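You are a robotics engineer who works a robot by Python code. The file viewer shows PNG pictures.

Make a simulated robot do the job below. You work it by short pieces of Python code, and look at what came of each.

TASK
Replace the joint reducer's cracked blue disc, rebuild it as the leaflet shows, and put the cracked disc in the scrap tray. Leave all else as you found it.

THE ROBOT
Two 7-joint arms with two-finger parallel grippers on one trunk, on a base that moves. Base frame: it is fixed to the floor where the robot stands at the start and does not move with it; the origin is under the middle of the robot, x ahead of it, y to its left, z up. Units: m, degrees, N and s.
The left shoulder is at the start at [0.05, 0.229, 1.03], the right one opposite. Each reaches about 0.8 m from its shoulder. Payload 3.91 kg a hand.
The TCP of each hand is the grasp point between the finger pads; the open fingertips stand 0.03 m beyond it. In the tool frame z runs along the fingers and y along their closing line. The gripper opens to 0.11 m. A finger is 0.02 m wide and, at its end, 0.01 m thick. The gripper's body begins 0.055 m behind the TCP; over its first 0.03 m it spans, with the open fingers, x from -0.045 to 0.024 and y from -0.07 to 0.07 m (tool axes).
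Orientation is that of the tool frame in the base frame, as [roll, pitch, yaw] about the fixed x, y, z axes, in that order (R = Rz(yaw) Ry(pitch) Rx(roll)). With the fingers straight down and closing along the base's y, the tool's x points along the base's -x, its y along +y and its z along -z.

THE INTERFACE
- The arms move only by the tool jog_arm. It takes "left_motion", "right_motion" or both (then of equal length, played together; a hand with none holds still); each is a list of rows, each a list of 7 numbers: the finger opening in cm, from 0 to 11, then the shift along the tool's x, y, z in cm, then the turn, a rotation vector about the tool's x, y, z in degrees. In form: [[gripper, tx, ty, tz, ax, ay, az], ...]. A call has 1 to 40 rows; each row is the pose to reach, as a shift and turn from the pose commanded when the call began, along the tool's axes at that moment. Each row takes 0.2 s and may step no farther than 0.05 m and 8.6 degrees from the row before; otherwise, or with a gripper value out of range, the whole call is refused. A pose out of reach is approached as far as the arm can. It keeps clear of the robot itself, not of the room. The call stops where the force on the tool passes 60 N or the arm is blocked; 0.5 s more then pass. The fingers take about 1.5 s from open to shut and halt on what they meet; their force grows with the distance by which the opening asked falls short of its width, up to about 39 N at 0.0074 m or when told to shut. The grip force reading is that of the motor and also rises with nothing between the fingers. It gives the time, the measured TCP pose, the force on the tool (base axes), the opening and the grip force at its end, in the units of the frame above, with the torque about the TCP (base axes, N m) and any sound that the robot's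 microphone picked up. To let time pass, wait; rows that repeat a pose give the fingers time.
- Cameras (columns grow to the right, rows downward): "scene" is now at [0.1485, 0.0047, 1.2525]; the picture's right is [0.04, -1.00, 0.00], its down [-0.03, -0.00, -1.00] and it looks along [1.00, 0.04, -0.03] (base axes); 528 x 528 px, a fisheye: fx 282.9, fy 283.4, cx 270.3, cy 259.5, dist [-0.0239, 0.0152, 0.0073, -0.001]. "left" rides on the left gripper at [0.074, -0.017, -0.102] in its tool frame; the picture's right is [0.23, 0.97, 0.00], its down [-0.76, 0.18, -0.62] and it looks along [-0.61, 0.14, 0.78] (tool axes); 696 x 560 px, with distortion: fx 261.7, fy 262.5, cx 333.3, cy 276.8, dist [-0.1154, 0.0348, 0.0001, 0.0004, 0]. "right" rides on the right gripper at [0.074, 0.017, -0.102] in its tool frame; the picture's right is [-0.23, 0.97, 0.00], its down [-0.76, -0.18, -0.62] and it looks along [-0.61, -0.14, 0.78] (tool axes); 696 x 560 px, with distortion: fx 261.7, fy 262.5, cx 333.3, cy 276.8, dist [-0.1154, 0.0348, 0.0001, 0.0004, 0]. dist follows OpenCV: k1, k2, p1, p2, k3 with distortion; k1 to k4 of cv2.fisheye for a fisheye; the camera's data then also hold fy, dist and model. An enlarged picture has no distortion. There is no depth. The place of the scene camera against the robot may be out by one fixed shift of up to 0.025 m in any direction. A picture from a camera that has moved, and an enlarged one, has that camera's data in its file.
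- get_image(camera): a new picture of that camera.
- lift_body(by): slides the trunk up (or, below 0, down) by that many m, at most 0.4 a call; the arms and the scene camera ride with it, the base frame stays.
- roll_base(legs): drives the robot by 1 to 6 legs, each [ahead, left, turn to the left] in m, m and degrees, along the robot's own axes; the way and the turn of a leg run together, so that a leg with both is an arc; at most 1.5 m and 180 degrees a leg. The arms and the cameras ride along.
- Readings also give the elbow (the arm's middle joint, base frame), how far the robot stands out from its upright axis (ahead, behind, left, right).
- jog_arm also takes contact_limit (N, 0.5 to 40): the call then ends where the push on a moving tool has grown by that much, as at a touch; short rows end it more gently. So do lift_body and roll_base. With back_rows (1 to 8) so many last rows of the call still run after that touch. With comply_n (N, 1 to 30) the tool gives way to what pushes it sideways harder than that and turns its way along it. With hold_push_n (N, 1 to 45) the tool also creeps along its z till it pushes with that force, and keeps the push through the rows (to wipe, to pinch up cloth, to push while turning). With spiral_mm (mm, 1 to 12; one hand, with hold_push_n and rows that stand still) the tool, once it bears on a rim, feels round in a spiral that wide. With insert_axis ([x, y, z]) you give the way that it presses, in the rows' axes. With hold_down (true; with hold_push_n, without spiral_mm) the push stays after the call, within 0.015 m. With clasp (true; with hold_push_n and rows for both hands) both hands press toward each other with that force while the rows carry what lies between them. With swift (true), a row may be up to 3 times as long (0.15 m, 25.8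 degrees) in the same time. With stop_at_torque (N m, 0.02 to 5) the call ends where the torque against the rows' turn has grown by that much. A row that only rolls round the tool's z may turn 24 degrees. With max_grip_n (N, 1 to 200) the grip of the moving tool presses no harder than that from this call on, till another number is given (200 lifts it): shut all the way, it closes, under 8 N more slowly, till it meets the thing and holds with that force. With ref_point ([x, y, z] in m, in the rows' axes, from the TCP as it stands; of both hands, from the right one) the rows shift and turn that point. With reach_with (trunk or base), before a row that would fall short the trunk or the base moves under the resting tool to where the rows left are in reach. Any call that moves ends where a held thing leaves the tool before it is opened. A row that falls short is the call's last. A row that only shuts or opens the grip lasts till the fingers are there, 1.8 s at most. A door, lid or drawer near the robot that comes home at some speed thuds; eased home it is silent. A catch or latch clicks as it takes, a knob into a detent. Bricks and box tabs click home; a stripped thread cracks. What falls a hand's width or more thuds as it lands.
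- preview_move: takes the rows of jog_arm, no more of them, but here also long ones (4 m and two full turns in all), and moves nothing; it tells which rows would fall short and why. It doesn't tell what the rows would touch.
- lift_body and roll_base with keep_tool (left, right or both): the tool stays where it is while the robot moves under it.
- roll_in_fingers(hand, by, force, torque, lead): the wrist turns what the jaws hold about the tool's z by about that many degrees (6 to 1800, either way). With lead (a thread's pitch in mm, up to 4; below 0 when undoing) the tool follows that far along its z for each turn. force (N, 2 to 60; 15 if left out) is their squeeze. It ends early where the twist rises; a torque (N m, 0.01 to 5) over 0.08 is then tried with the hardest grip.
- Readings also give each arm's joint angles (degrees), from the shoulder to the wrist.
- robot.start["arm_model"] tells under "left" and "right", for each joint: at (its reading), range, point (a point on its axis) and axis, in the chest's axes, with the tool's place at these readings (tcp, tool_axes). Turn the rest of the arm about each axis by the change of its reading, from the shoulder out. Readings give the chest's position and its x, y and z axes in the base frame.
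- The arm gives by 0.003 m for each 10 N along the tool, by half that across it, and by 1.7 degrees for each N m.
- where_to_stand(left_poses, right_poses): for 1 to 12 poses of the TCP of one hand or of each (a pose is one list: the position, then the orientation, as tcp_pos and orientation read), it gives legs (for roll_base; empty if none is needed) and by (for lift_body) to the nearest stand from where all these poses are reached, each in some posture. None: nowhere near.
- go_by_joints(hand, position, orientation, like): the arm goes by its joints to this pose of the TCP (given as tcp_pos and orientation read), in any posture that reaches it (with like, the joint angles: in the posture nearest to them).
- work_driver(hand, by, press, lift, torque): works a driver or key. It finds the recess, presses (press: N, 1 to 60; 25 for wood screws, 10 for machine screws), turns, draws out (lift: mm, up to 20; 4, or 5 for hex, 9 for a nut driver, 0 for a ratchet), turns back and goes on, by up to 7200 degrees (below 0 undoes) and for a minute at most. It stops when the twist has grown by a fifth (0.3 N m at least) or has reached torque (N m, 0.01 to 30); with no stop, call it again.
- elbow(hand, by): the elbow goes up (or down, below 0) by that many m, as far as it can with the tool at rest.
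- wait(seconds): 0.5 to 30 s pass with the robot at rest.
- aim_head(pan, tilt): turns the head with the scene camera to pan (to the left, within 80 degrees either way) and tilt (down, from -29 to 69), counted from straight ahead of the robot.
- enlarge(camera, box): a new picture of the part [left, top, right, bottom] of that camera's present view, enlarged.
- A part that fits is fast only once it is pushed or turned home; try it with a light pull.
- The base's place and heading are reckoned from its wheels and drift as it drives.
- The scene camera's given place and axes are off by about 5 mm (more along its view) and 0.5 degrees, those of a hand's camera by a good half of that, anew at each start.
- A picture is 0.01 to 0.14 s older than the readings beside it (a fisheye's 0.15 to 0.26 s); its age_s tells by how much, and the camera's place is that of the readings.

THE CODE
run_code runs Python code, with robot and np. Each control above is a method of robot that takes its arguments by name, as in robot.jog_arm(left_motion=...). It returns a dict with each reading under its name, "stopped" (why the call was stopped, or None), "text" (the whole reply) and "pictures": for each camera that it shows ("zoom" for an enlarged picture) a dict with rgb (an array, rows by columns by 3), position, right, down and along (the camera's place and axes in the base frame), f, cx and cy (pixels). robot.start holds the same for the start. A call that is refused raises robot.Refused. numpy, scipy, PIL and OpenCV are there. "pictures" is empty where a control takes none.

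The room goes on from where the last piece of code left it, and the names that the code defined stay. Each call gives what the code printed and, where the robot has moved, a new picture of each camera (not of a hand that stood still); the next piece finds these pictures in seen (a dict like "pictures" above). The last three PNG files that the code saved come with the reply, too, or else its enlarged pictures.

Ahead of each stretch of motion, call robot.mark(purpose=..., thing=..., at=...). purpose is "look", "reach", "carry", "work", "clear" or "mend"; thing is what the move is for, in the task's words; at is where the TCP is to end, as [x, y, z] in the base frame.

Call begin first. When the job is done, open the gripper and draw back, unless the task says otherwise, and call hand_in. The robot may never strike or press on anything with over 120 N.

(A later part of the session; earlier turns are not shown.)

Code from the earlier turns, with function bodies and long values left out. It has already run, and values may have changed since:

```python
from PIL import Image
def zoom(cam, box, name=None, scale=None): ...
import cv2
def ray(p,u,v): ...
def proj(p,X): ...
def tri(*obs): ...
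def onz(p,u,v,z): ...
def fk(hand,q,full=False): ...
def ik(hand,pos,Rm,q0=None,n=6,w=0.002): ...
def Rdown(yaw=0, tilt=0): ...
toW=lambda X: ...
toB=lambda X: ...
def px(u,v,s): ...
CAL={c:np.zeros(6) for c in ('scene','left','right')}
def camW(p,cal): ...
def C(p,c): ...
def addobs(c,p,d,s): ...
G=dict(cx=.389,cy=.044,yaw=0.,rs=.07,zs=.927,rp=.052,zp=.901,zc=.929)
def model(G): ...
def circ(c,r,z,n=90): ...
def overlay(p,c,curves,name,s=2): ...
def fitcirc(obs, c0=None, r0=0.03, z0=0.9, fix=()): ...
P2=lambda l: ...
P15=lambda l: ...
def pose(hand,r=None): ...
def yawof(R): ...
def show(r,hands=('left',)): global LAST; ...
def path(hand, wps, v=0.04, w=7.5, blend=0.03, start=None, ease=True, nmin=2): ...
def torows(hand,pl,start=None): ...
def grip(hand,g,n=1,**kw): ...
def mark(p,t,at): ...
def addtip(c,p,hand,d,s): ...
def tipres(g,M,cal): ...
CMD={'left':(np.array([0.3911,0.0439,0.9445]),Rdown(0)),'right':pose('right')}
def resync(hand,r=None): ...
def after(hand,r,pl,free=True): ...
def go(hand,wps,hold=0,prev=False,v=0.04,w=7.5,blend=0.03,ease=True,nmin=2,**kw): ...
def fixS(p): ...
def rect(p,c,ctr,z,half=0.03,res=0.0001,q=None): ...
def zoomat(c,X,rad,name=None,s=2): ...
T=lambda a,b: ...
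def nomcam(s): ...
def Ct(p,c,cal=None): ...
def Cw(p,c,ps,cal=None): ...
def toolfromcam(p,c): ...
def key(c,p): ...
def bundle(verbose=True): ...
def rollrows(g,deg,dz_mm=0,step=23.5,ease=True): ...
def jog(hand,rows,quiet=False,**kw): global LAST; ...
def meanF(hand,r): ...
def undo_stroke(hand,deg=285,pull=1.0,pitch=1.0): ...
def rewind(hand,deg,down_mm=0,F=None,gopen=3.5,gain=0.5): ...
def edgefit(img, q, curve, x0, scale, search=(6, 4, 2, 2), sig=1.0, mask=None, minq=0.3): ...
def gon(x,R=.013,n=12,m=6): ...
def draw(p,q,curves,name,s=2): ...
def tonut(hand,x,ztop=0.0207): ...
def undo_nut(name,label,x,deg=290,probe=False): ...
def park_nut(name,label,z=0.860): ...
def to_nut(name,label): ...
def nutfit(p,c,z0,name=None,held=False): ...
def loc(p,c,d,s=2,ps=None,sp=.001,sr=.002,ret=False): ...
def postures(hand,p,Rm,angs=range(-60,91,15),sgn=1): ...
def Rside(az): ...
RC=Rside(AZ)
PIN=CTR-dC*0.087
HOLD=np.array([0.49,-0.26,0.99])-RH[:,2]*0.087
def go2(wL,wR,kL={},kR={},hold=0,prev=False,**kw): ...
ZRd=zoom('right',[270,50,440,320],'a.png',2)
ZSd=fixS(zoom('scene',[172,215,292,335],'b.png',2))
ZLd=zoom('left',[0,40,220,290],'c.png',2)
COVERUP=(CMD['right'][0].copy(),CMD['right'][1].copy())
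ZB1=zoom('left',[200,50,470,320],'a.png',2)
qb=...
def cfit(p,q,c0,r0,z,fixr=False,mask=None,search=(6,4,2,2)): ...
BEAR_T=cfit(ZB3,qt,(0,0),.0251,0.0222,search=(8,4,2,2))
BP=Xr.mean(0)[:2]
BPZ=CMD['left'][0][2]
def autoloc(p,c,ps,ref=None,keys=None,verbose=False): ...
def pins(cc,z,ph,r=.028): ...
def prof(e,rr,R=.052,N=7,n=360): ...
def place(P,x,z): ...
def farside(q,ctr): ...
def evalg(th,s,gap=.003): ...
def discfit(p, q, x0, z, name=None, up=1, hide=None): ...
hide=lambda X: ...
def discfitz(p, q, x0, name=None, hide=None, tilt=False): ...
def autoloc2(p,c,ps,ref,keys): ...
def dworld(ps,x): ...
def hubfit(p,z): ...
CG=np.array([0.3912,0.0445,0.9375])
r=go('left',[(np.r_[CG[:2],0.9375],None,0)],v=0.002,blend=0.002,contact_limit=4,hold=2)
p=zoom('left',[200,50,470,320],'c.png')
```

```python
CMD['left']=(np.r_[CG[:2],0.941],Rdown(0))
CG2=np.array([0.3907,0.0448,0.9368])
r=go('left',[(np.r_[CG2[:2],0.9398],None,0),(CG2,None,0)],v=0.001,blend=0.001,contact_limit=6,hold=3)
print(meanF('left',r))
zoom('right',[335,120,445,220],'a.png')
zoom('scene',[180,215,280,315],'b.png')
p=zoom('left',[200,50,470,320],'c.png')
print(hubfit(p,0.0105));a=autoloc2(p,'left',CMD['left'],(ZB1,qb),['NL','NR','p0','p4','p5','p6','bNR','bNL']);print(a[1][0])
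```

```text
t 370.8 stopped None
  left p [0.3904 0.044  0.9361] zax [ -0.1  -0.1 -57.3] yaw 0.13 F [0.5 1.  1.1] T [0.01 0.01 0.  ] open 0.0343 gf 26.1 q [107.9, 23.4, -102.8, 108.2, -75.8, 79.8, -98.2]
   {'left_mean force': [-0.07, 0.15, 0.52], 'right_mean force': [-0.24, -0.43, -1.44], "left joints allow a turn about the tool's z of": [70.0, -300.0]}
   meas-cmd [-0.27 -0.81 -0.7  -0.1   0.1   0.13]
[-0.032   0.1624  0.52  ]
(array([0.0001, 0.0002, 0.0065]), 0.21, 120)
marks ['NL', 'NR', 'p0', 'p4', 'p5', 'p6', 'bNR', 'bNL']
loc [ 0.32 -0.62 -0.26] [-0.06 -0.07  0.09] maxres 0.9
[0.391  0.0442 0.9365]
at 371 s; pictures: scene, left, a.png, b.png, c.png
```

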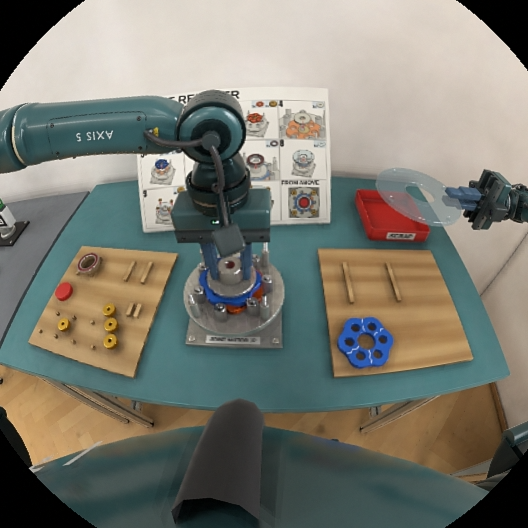

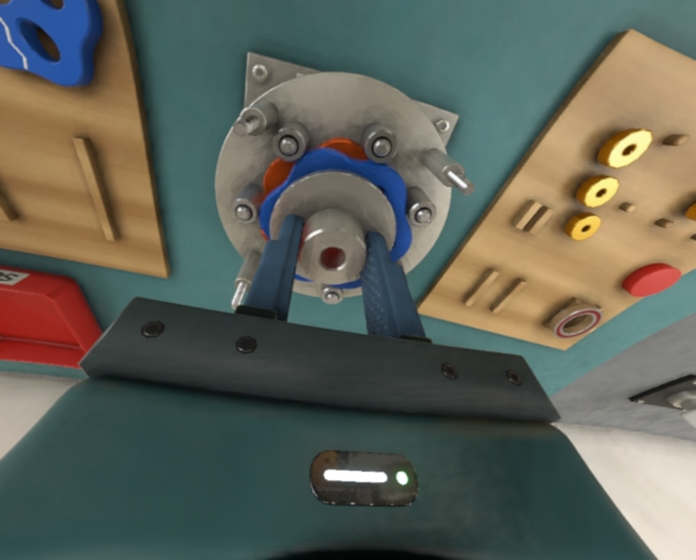

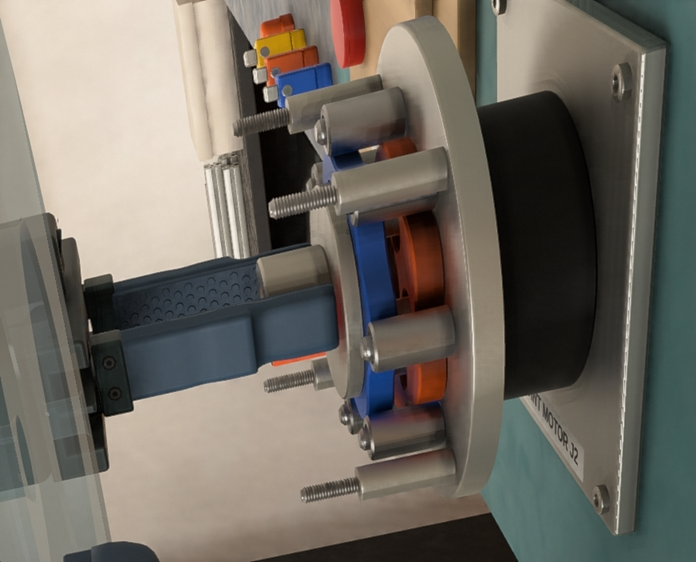

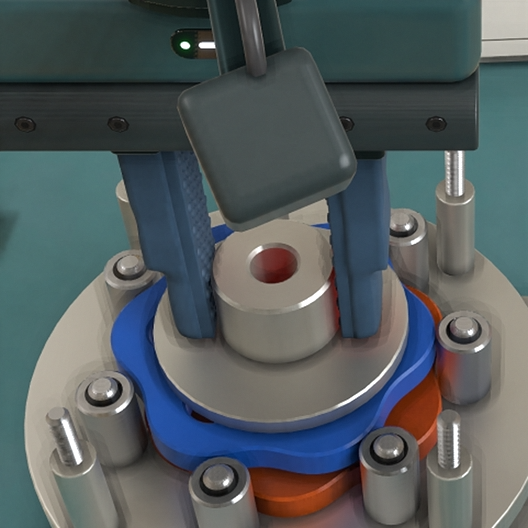

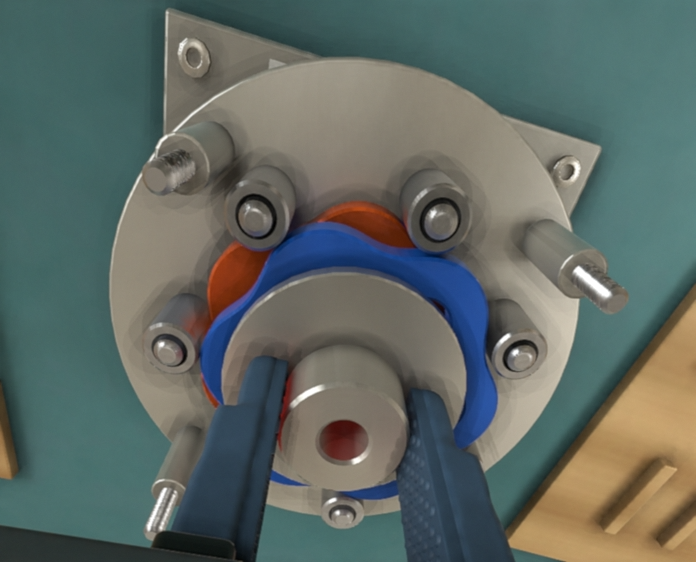

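```python
mark('clear','carrier',np.r_[CG2[:2],0.985])
r=jog('left',[[4.6,0,0,0,0,0,0]],quiet=True)
mark('reach','bearing',np.r_[BP,BPZ])
print(BP,BPZ)
r=go('left',[(np.r_[CG2[:2],0.985],None,4.6),(np.r_[BP,0.975],None,6.6),(np.r_[BP,BPZ+0.03],None,6.6)],v=0.04,blend=0.02)
zoom('right',[335,120,445,220],'a.png')
ZS_car=zoom('scene',[180,215,280,315],'b.png')
p=zoom('left',[200,50,470,320],'c.png')
```

```text
[0.4684 0.368 ] 0.8657
t 374.6 stopped None
  left p [0.4681 0.3673 0.8942] zax [ -0.1  -0.1 -57.3] yaw 0.03 F [ 0.4 -0.3  0. ] T [ 0.04 -0.01 -0.01] open 0.0662 gf 0.1 q [103.2, 64.0, -108.0, 95.1, -84.6, 83.5, -150.0]
   {"left joints allow a turn about the tool's z of": [20.0, -320.0]}
   meas-cmd [-0.34 -0.73 -1.5  -0.1   0.1   0.03]
at 375 s; pictures: scene, left, a.png, b.png, c.png
```

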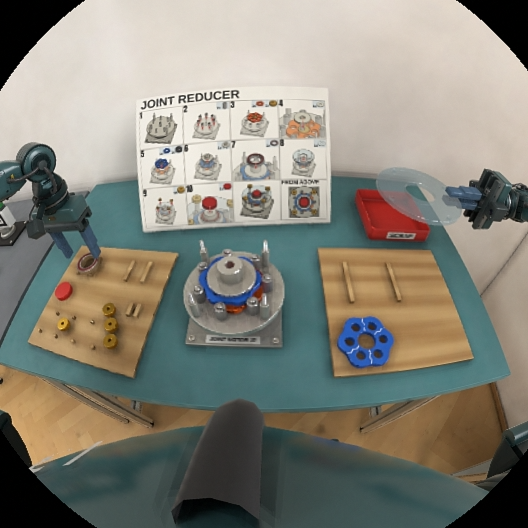

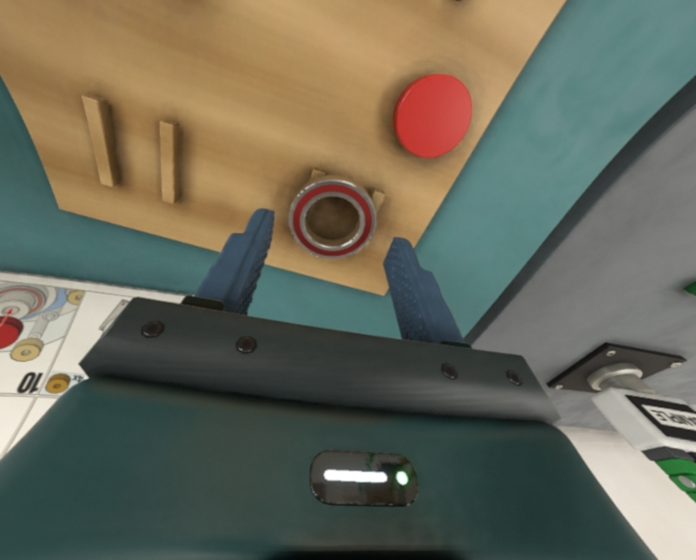

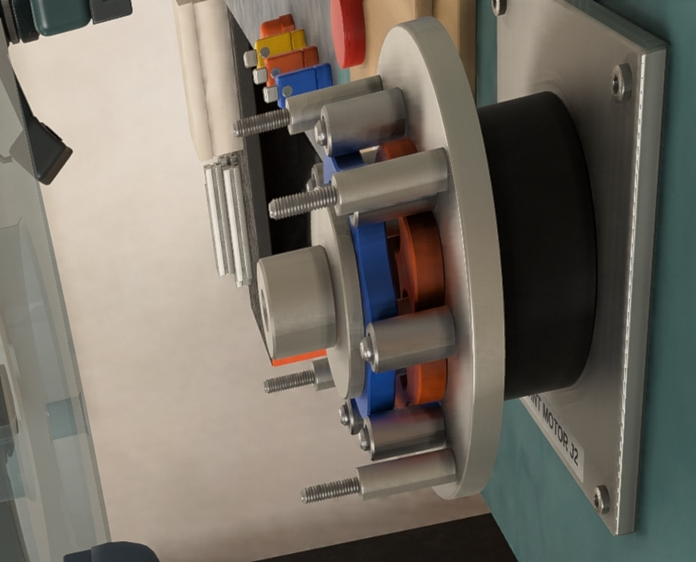

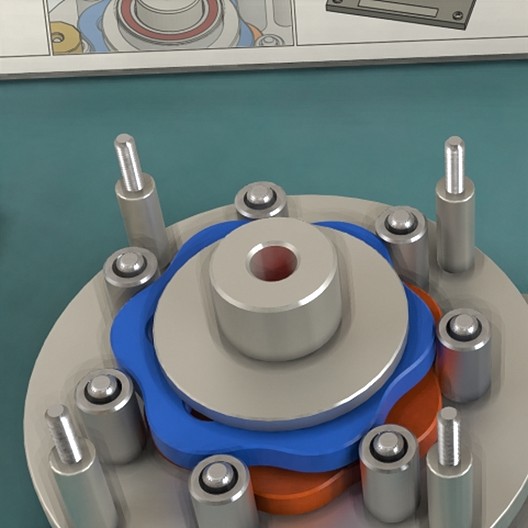

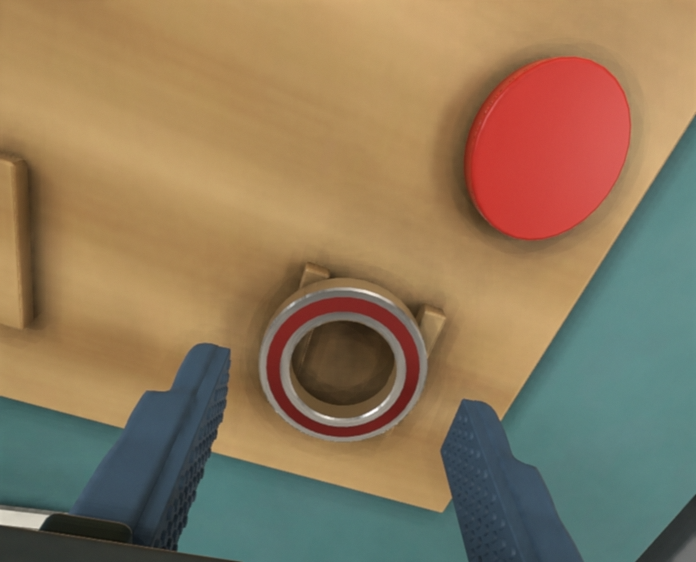

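```python
q=Ct(p,'left')
for z in (0.0515,0.0522,0.053):
    print(z,cfit(p,q,(0,0),0.0251,z,search=(6,4,3,2)))
print(BEAR_T if not isinstance(BEAR_T,dict) else 'dict')
```

```text
0.0515 (array([-0.0012,  0.0003,  0.0253]), 0.13, 120)
0.0522 (array([-0.0016,  0.0003,  0.0254]), 0.24, 120)
0.053 (array([0.0013, 0.0003, 0.0243]), 0.39, 58)
(array([-0.0003,  0.0001,  0.0252]), 0.02, 120)
at 375 s; pictures: none, as the robot has not moved
```

```python
BP2=np.array(BP)+[0.0008,0.0002]
mark('reach','bearing',np.r_[BP2,0.8663])
r=go('left',[(np.r_[BP2,0.8663],None,6.6)],v=0.012)
r=jog('left',[[0,0,0,0,0,0,0]]*2,max_grip_n=25)
p=zoom('left',[200,50,470,320],'c.png')
print(cfit(p,Ct(p,'left'),(0,0),0.0251,0.0222,search=(6,4,3,2)))
```

```text
t 376.0 stopped None
  left p [0.4694 0.3672 0.865 ] zax [ -0.1  -0.1 -57.3] yaw 0.13 F [0.1 0.2 0.4] T [-0.01 -0.02 -0.01] open 0.0662 gf 0.0 q [102.1, 63.2, -111.7, 94.6, -85.2, 78.8, -150.0]
   {"left joints allow a turn about the tool's z of": [20.0, -320.0]}
   meas-cmd [ 0.17 -1.05 -1.3  -0.1   0.1   0.13]
t 377.0 stopped None
  left p [0.4696 0.3674 0.8649] zax [ -0.1  -0.1 -57.3] yaw 0.13 F [-0.4  0.4  0.7] T [-0.05  0.03 -0.02] open 0.0543 gf 22.9 q [102.1, 63.1, -111.7, 94.6, -85.3, 78.8, -150.0]
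   {'left_mean force': [0.2, 0.16, -0.05], 'right_mean force': [0.31, -0.18, -1.77], "left joints allow a turn about the tool's z of": [20.0, -320.0]}
   meas-cmd [ 0.31 -0.88 -1.4  -0.1   0.1   0.13]
(array([-0.0008,  0.0003,  0.0255]), 0.02, 120)
at 377 s; pictures: scene, left, c.png
```

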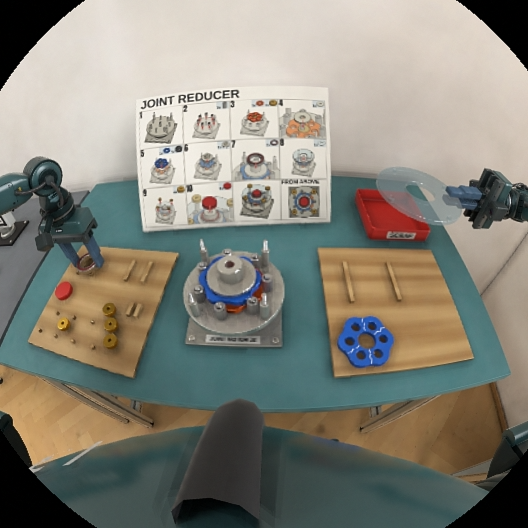

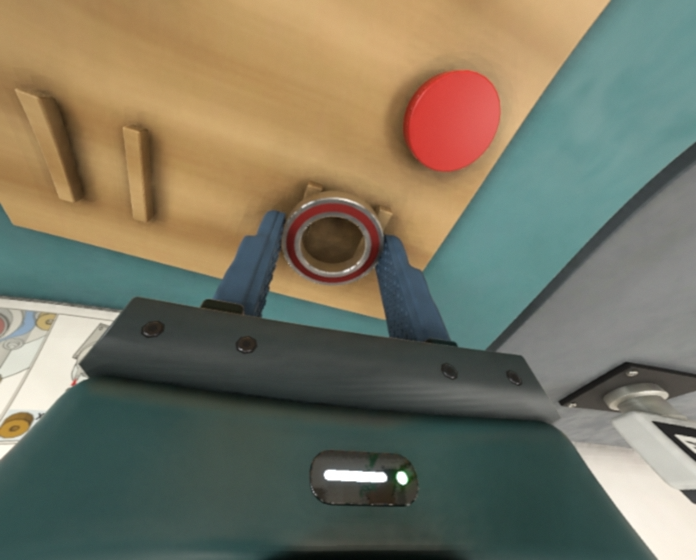

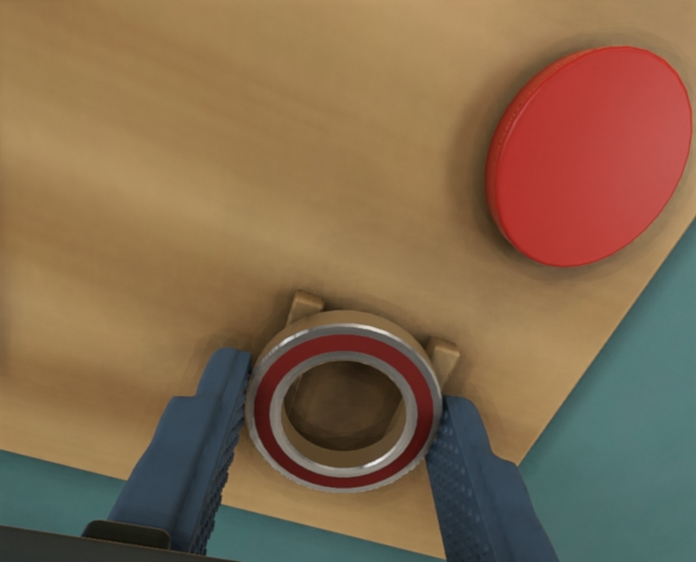

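```python
BG2=np.array([0.3907,0.0448,0.9352])
mark('carry','bearing',BG2)
r=go('left',[(np.r_[BP2,0.90],None,0),(np.r_[0.45,0.30,0.985],None,0),(np.r_[BG2[:2],0.985],None,0),(np.r_[BG2[:2],0.963],None,0)],v=0.035,blend=0.02,hold=1)
zoom('right',[335,120,445,220],'a.png')
zoom('scene',[180,215,280,315],'b.png')
p=zoom('left',[200,50,470,320],'c.png')
q=Ct(p,'left')
for z in (0.0202,0.0208,0.0214): print(z,cfit(p,q,(0,0),0.0251,z,search=(6,4,3,2)))
a=autoloc2(p,'left',CMD['left'],(ZB1,qb),['NL','NR','p0','p4','p5','p6','bNR','bNL']);print(a[1][0])
zt=a[1][0][2]-0.926
print(zt,hubfit(p,zt))
```

```text
t 380.4 stopped None
  left p [0.391  0.0425 0.9639] zax [ -0.1  -0.1 -57.3] yaw 0.13 F [ 0.5  0.1 -0.5] T [ 0.   -0.02  0.02] open 0.0542 gf 22.7 q [109.9, 23.6, -100.6, 107.4, -73.1, 82.4, -98.9]
   {"left joints allow a turn about the tool's z of": [70.0, -300.0]}
   meas-cmd [ 0.29 -2.29  0.9  -0.1   0.1   0.13]
0.0202 (array([0.0004, 0.    , 0.0251]), 0.0, 120)
0.0208 (array([0.0001, 0.0001, 0.0252]), 0.0, 120)
0.0214 (array([-0.0003,  0.0002,  0.0253]), 0.01, 120)
marks ['NL', 'NR', 'p0', 'p4', 'p5', 'p6', 'bNR', 'bNL']
loc [-0.1  -0.71 -0.75] [-0.05 -0.04  0.08] maxres 0.5
[0.3906 0.0441 0.9622]
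0.03624691526234769 (array([0.    , 0.0002, 0.0065]), 0.24, 120)
at 380 s; pictures: scene, left, a.png, b.png, c.png
```

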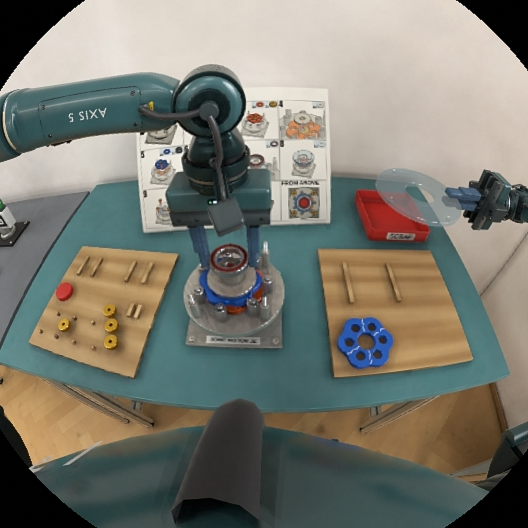

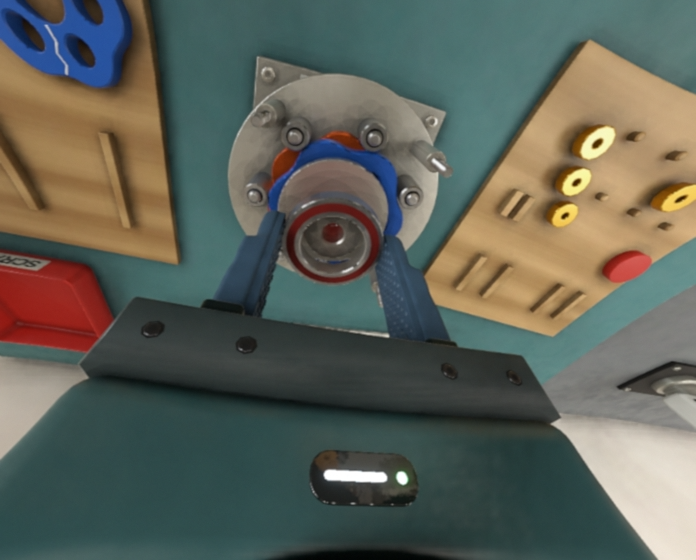

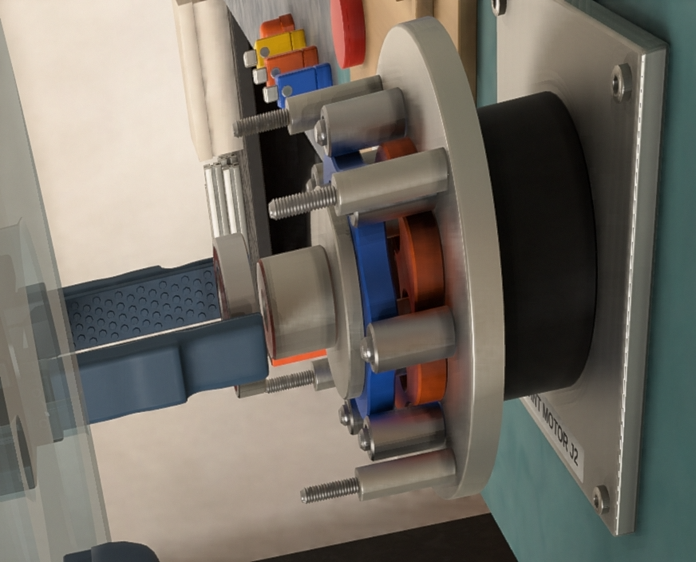

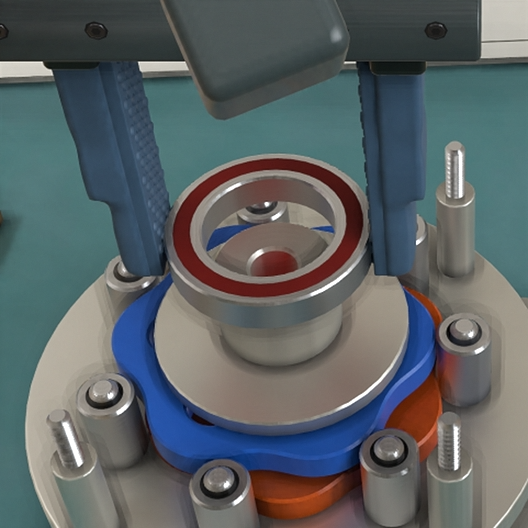

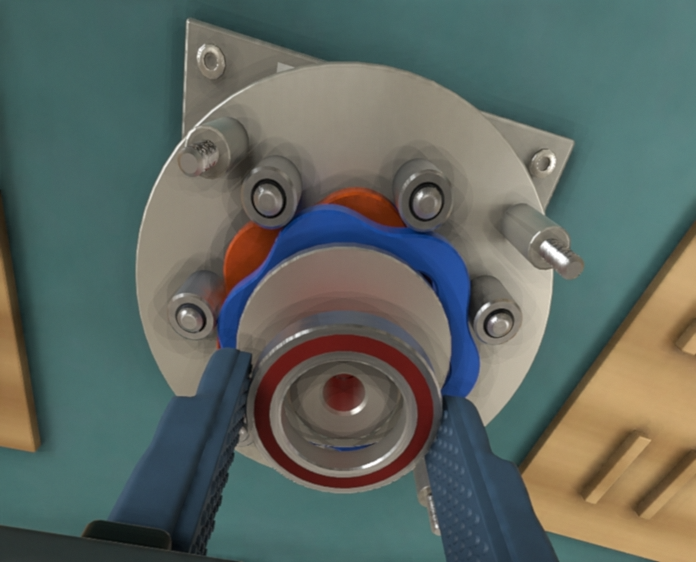

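```python
r=go('left',[(np.r_[BG2[:2],0.9352],None,0)],v=0.0025,contact_limit=6,hold=3)
print(meanF('left',r))
zoom('right',[335,120,445,220],'a.png')
zoom('scene',[180,215,280,315],'b.png')
p=zoom('left',[200,50,470,320],'c.png')
q=Ct(p,'left')
for z in (0.0202,0.0208,0.0214): print(z,cfit(p,q,(0,0),0.0251,z,search=(6,4,3,2)))
a=autoloc2(p,'left',CMD['left'],(ZB1,qb),['NL','NR','p0','p4','p5','p6','bNR','bNL']);print(a[1][0])
zt=a[1][0][2]-0.926
print(zt,hubfit(p,zt))
```

```text
t 384.0 stopped None
  left p [0.3919 0.0445 0.9353] zax [ -0.    0.  -57.3] yaw 0.13 F [0.2 0.6 2.5] T [ 0.04 -0.02  0.04] open 0.0542 gf 23.0 q [107.3, 23.4, -102.4, 108.2, -76.4, 80.1, -98.1]
   {'left_mean force': [0.0, 0.25, 2.64], 'right_mean force': [-0.07, 0.19, -1.57], "left joints allow a turn about the tool's z of": [70.0, -300.0]}
   meas-cmd [ 1.18 -0.35  0.1   0.    0.    0.13]
[0.0599 0.2427 2.64  ]
0.0202 (array([0.0004, 0.    , 0.0251]), 0.18, 102)
0.0208 (array([0.    , 0.0001, 0.0252]), 0.21, 102)
0.0214 (array([-0.0003,  0.0002,  0.0253]), 0.21, 102)
marks ['NL', 'p0', 'p4', 'p5', 'p6', 'bNR', 'bNL']
loc [ 0.62 -0.71  0.42] [-0.06 -0.08  0.09] maxres 0.8
[0.3913 0.0441 0.9356]
0.00961892477497106 (array([0.0004, 0.0004, 0.0065]), 0.03, 120)
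at 384 s; pictures: scene, left, a.png, b.png, c.png
```

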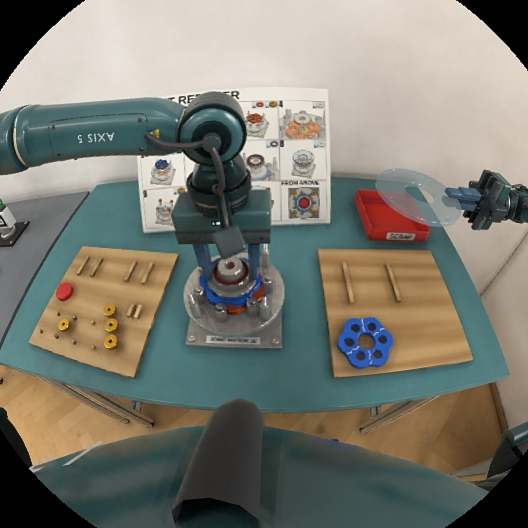

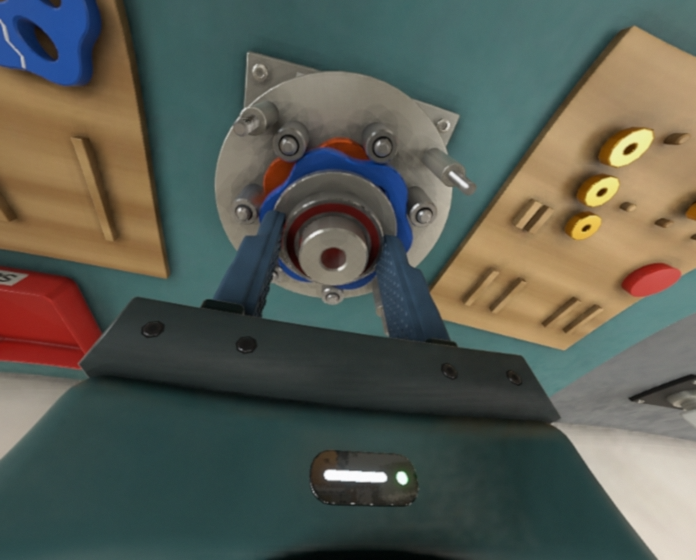

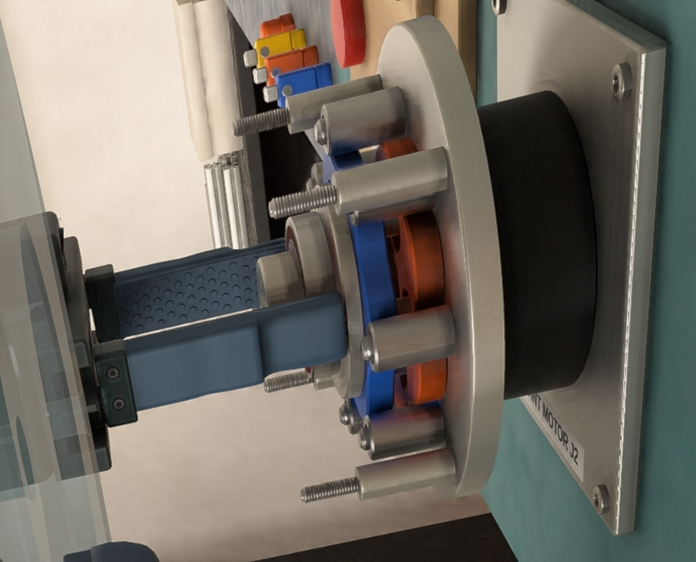

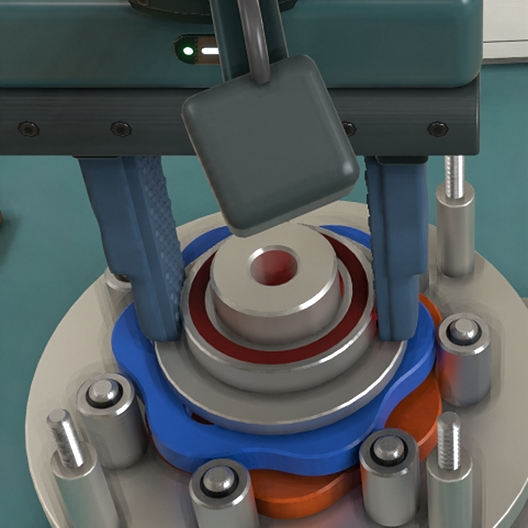

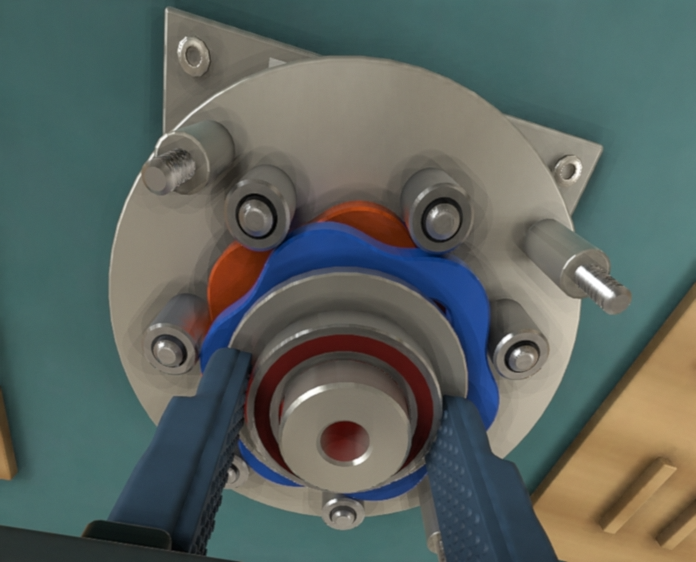

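```python
LW=np.array([0.37,0.25,0.99])
mark('clear','bearing',LW)
r=jog('left',[[6.6,0,0,0,0,0,0]],quiet=True)
r=go('left',[(np.r_[BG2[:2],0.99],None,6.6),(LW,None,3.6)],v=0.04,blend=0.02)
ZR_b=zoom('right',[335,120,445,220],'a.png')
ZS_b=zoom('scene',[180,215,280,315],'b.png')
print(PIN,COVERUP,HOLD)
go('right',[(PIN+[0,0,.06],RC,0),(PIN+[0,0,.028],RC,0)],v=0.025,prev=True)
```

```text
t 387.1 stopped None
  left p [0.3708 0.2494 0.991 ] zax [  0.    0.1 -57.3] yaw -0.07 F [-0.3 -0.7  0.2] T [-0.02  0.03  0.01] open 0.0355 gf 0.1 q [116.1, 61.9, -101.8, 121.1, -73.7, 93.8, -121.5]
   {"left joints allow a turn about the tool's z of": [50.0, -300.0]}
   meas-cmd [ 0.79 -0.62  1.    0.1  -0.   -0.07]
[ 0.4258 -0.0345  0.9113] (array([ 0.4258, -0.0345,  0.9393]), array([[ 0.9063,  0.    , -0.4226],
       [ 0.4226,  0.    ,  0.9063],
       [ 0.    , -1.    ,  0.    ]])) [ 0.493  -0.3469  0.99  ]
16 every row is in reach
at 387 s; pictures: scene, left, a.png, b.png
```

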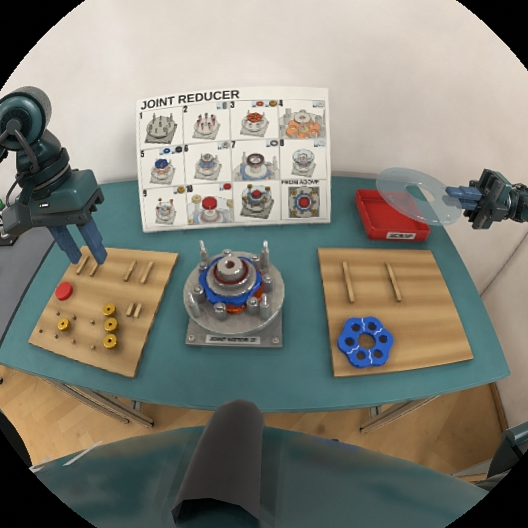

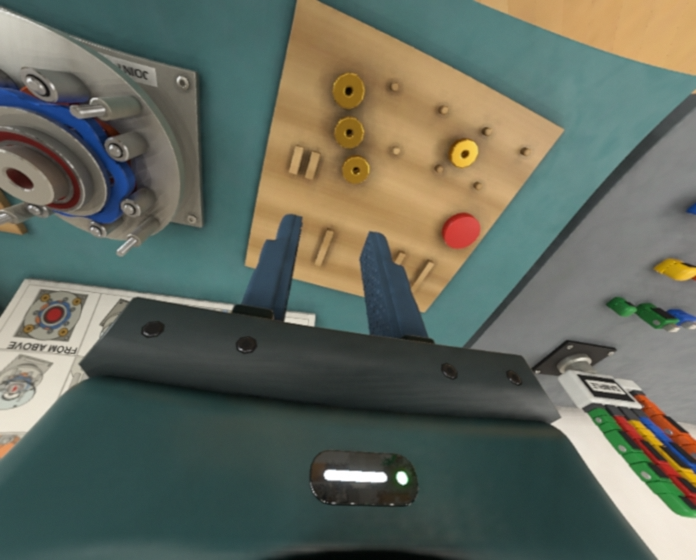

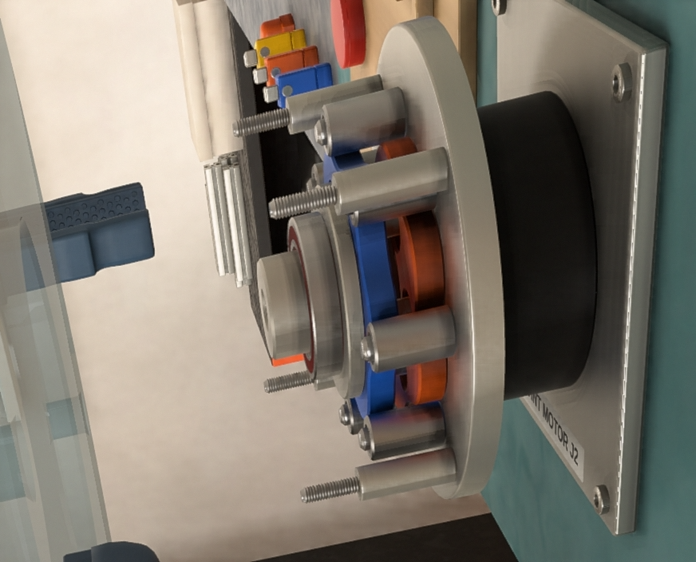

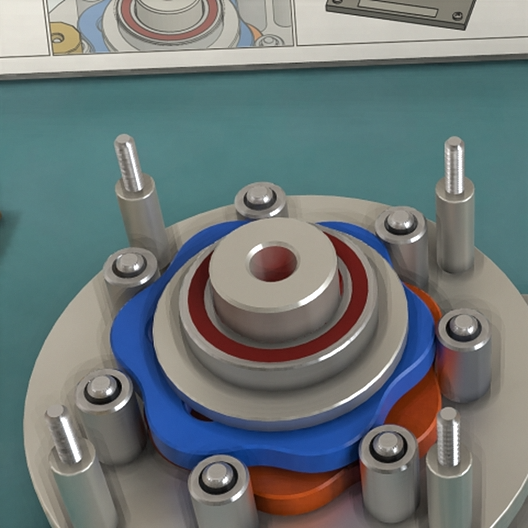

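```python
mark('carry','clear cover',PIN)
r=go('right',[(PIN+[0,0,.06],RC,0),(PIN+[0,0,.028],RC,0)],v=0.025,hold=2)
ZR2=zoom('right',[270,50,440,320]);ZS2=zoom('scene',[172,215,292,335]);ZL2=zoom('left',[0,40,220,290])
def side(a,b,name): Image.fromarray(np.hstack([a['rgb'],b['rgb']])).save(name)
side(ZRd,ZR2,'a.png');side(ZSd,ZS2,'b.png');side(ZLd,ZL2,'c.png')
```

```text
t 390.8 stopped None
  right p [ 0.4259 -0.034   0.9403] zax [-0.4231  0.9061 -0.0035] yaw -154.97 F [-0.2 -0.7 -1.3] T [-0.09 -0.03 -0.01] open 0.0076 gf 38.6 q [88.9, 35.0, -116.8, 83.5, 13.2, 69.5, -29.4]
   {'left_mean force': [0.05, 0.28, 0.1], 'right_mean force': [-0.13, 0.21, -1.87], "right joints allow a turn about the tool's z of": [220.0, -190.0]}
   meas-cmd [ 0.05  0.52  1.   -0.14 -0.18  0.03]
at 391 s; pictures: scene, right, a.png, b.png, c.png
```

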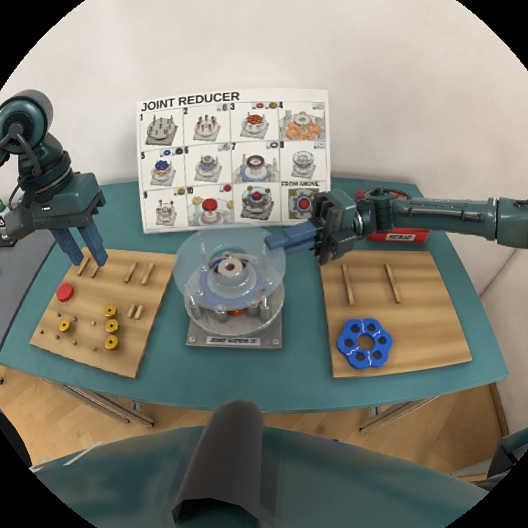

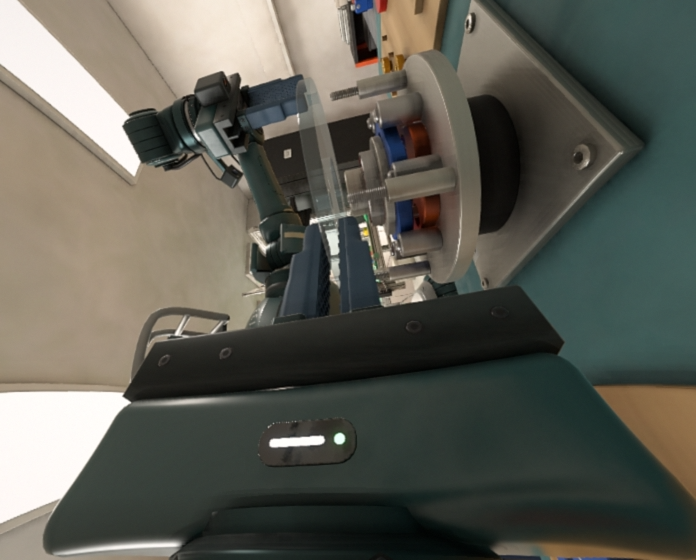

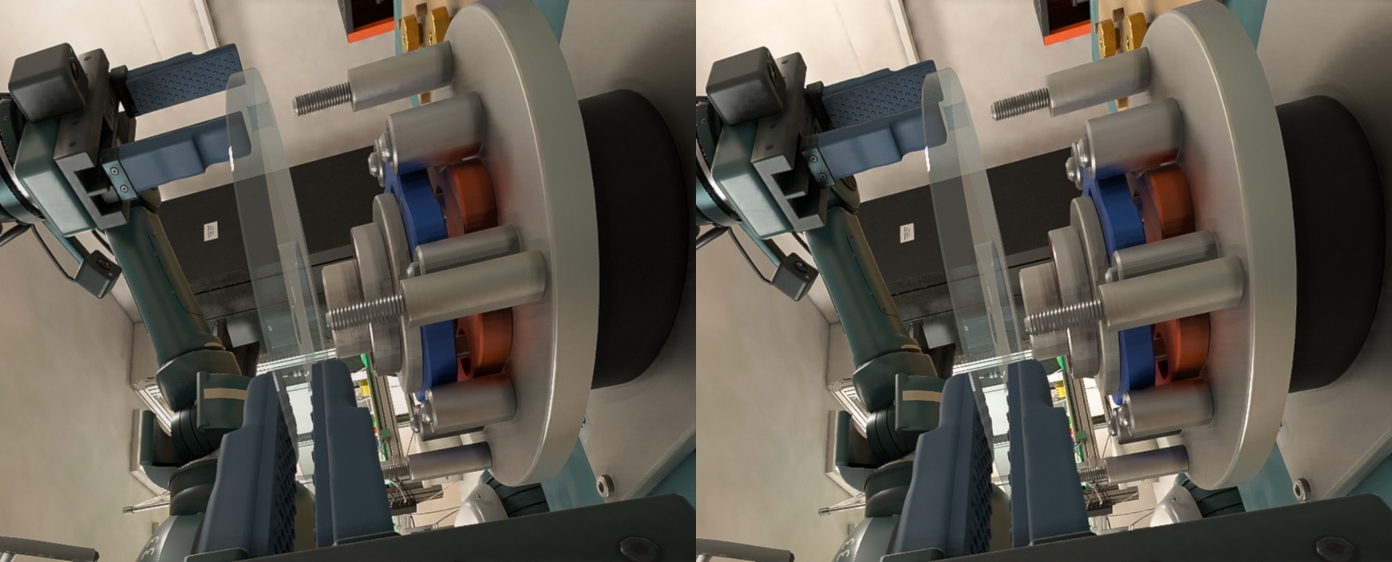

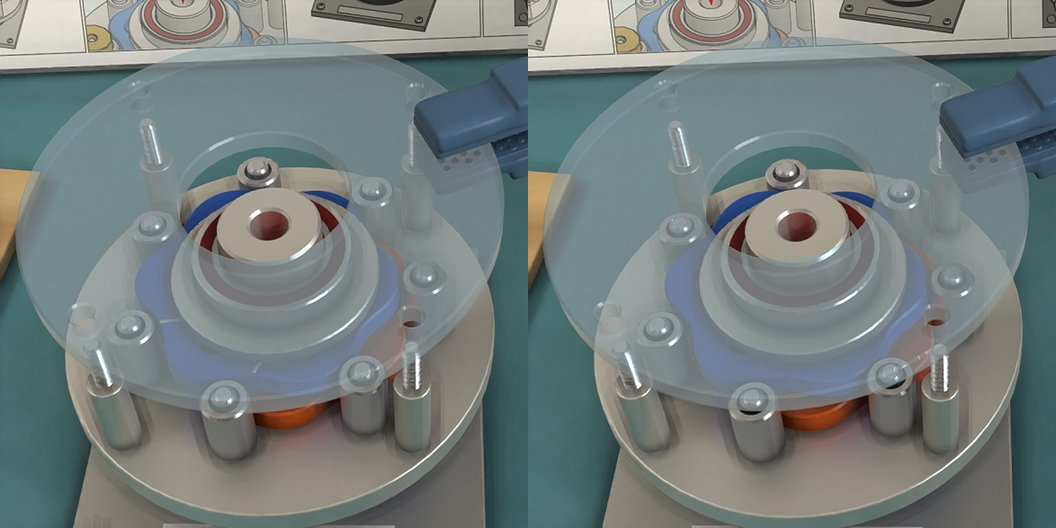

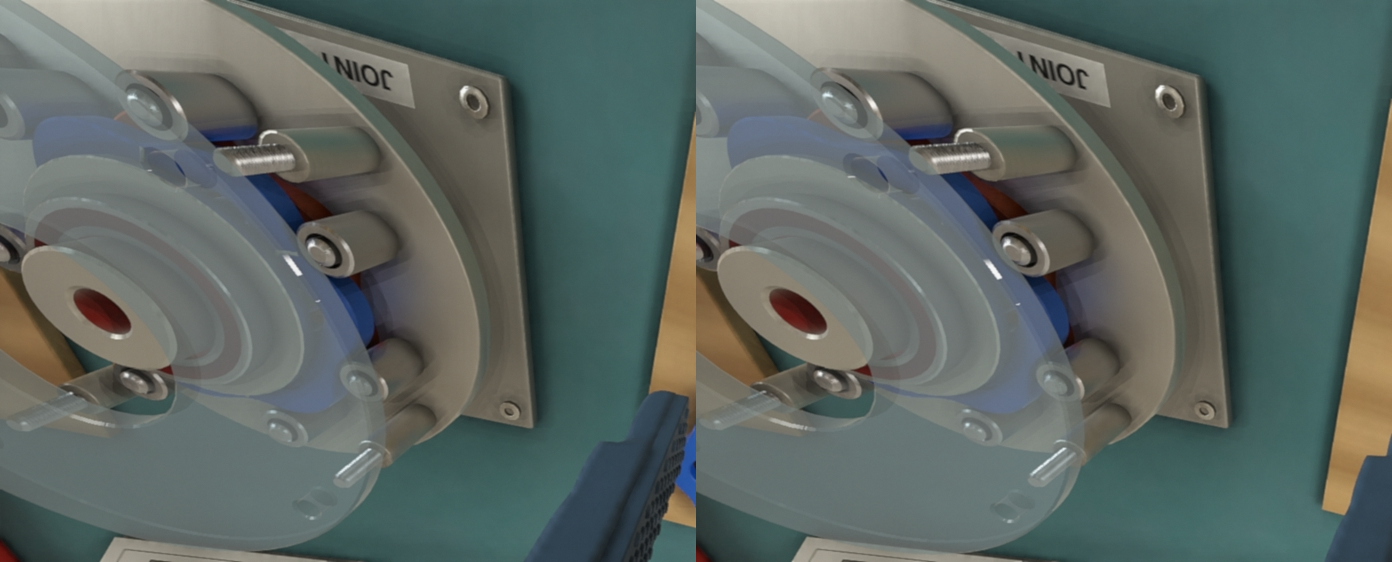

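```python
def shift(a,b,u,v,h=18,s=8,grad=True):
    A=cv2.cvtColor(a['rgb'],cv2.COLOR_RGB2GRAY).astype(np.float32);B=cv2.cvtColor(b['rgb'],cv2.COLOR_RGB2GRAY).astype(np.float32)
    k=4
    T=cv2.resize(A[v-h:v+h,u-h:u+h],None,fx=k,fy=k,interpolation=cv2.INTER_CUBIC);S=cv2.resize(B[v-h-s:v+h+s,u-h-s:u+h+s],None,fx=k,fy=k,interpolation=cv2.INTER_CUBIC)
    m=cv2.matchTemplate(S,T,cv2.TM_CCOEFF_NORMED);_,sc,_,(j,i)=cv2.minMaxLoc(m)
    return (j/k-s,i/k-s,round(sc,2))
print('scene')
for n,(u,v) in dict(hFL=(140,94),hFR=(415,92),hNR=(409,315),hNL=(82,318),finger=(430,115),hub=(268,225),sNL=(115,420),sNR=(412,420),bore=(200,150),rim=(40,165)).items():
    print(n,shift(ZSd,ZS2,u,v,h=14))
print('left')
for n,(u,v) in dict(hNL=(172,166),hFL=(315,504),bolt=(473,100),bolt2=(510,410),stud=(250,160),roller=(320,250),hub=(100,310)).items():
    print(n,shift(ZLd,ZL2,u,v,h=22))
print('right')
for n,(u,v) in dict(covertip=(245,85),stud=(320,100),stud2=(365,312),bolt=(603,487),fing=(330,375),cov2=(300,310)).items():
    print(n,shift(ZRd,ZR2,u,v,h=22))
print(model(G))
```

```text
scene
hFL (-1.25, -1.0, 0.98)
hFR (-2.25, -0.75, 0.99)
hNR (-3.25, -1.25, 0.97)
hNL (-2.0, -1.75, 0.74)
finger (-2.25, -0.75, 0.98)
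hub (0.0, 1.25, 1.0)
sNL (0.0, 0.0, 0.99)
sNR (0.25, 3.5, 0.97)
bore (-2.0, -1.0, 0.99)
rim (-3.0, 2.25, 0.93)
left
hNL (7.0, 6.0, 0.97)
hFL (1.75, 3.25, 0.97)
bolt (-0.25, -0.75, 0.99)
bolt2 (-1.0, -0.25, 0.99)
stud (-0.5, -1.75, 0.98)
roller (-0.5, -1.5, 0.98)
hub (0.0, 0.25, 1.0)
right
covertip (-2.0, 0.75, 0.7)
stud (8.0, 3.75, 0.99)
stud2 (2.25, 5.0, 0.93)
bolt (0.5, 2.75, 0.89)
fing (0.25, 1.25, 0.97)
cov2 (0.25, 0.5, 0.98)
{'FL': array([0.4384, 0.0927, 0.9277]), 'NL': array([0.3408, 0.0935, 0.9277]), 'NR': array([ 0.34  , -0.0041,  0.9277]), 'FR': array([ 0.4376, -0.0049,  0.9277]), 'p0': array([ 0.3888, -0.0077,  0.9025]), 'p1': array([0.4296, 0.0116, 0.9025]), 'p2': array([0.44  , 0.0555, 0.9025]), 'p3': array([0.4122, 0.091 , 0.9025]), 'p4': array([0.367 , 0.0914, 0.9025]), 'p5': array([0.3386, 0.0563, 0.9025]), 'p6': array([0.3483, 0.0122, 0.9025]), 'cap': array([0.3892, 0.0443, 0.9293])}
at 391 s; pictures: none, as the robot has not moved
```

```python
a=autoloc2(ZL2,'left',CMD['left'],(ZLd,Cw(ZLd,'left',CMD['left'])),[]) if False else None
M=model(G)
ql=Cw(ZL2,'left',CMD['left'])
qs=camW(fixS(ZS2),CAL['scene'])
def axesplot(p,q,name,s=2):
    im=cv2.resize(p['rgb'],None,fx=s,fy=s,interpolation=cv2.INTER_CUBIC)
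    for k in ('NL','NR','FL','FR'):
        for z,col in ((0.9277,(255,0,0)),(0.936,(0,255,0)),(0.942,(255,255,0))):
            P=proj(q,circ(M[k],0.0035 if z>0.93 else 0.0017,z,25))
            for u,v in P[::2]: cv2.circle(im,(int(round((u+.5)*s-.5)),int(round((v+.5)*s-.5))),1,col,-1)
    Image.fromarray(im).save(name)
axesplot(ZL2,ql,'a.png');axesplot(ZS2,qs,'b.png',2.5)
```

```text
at 391 s; pictures: a.png, b.png
```

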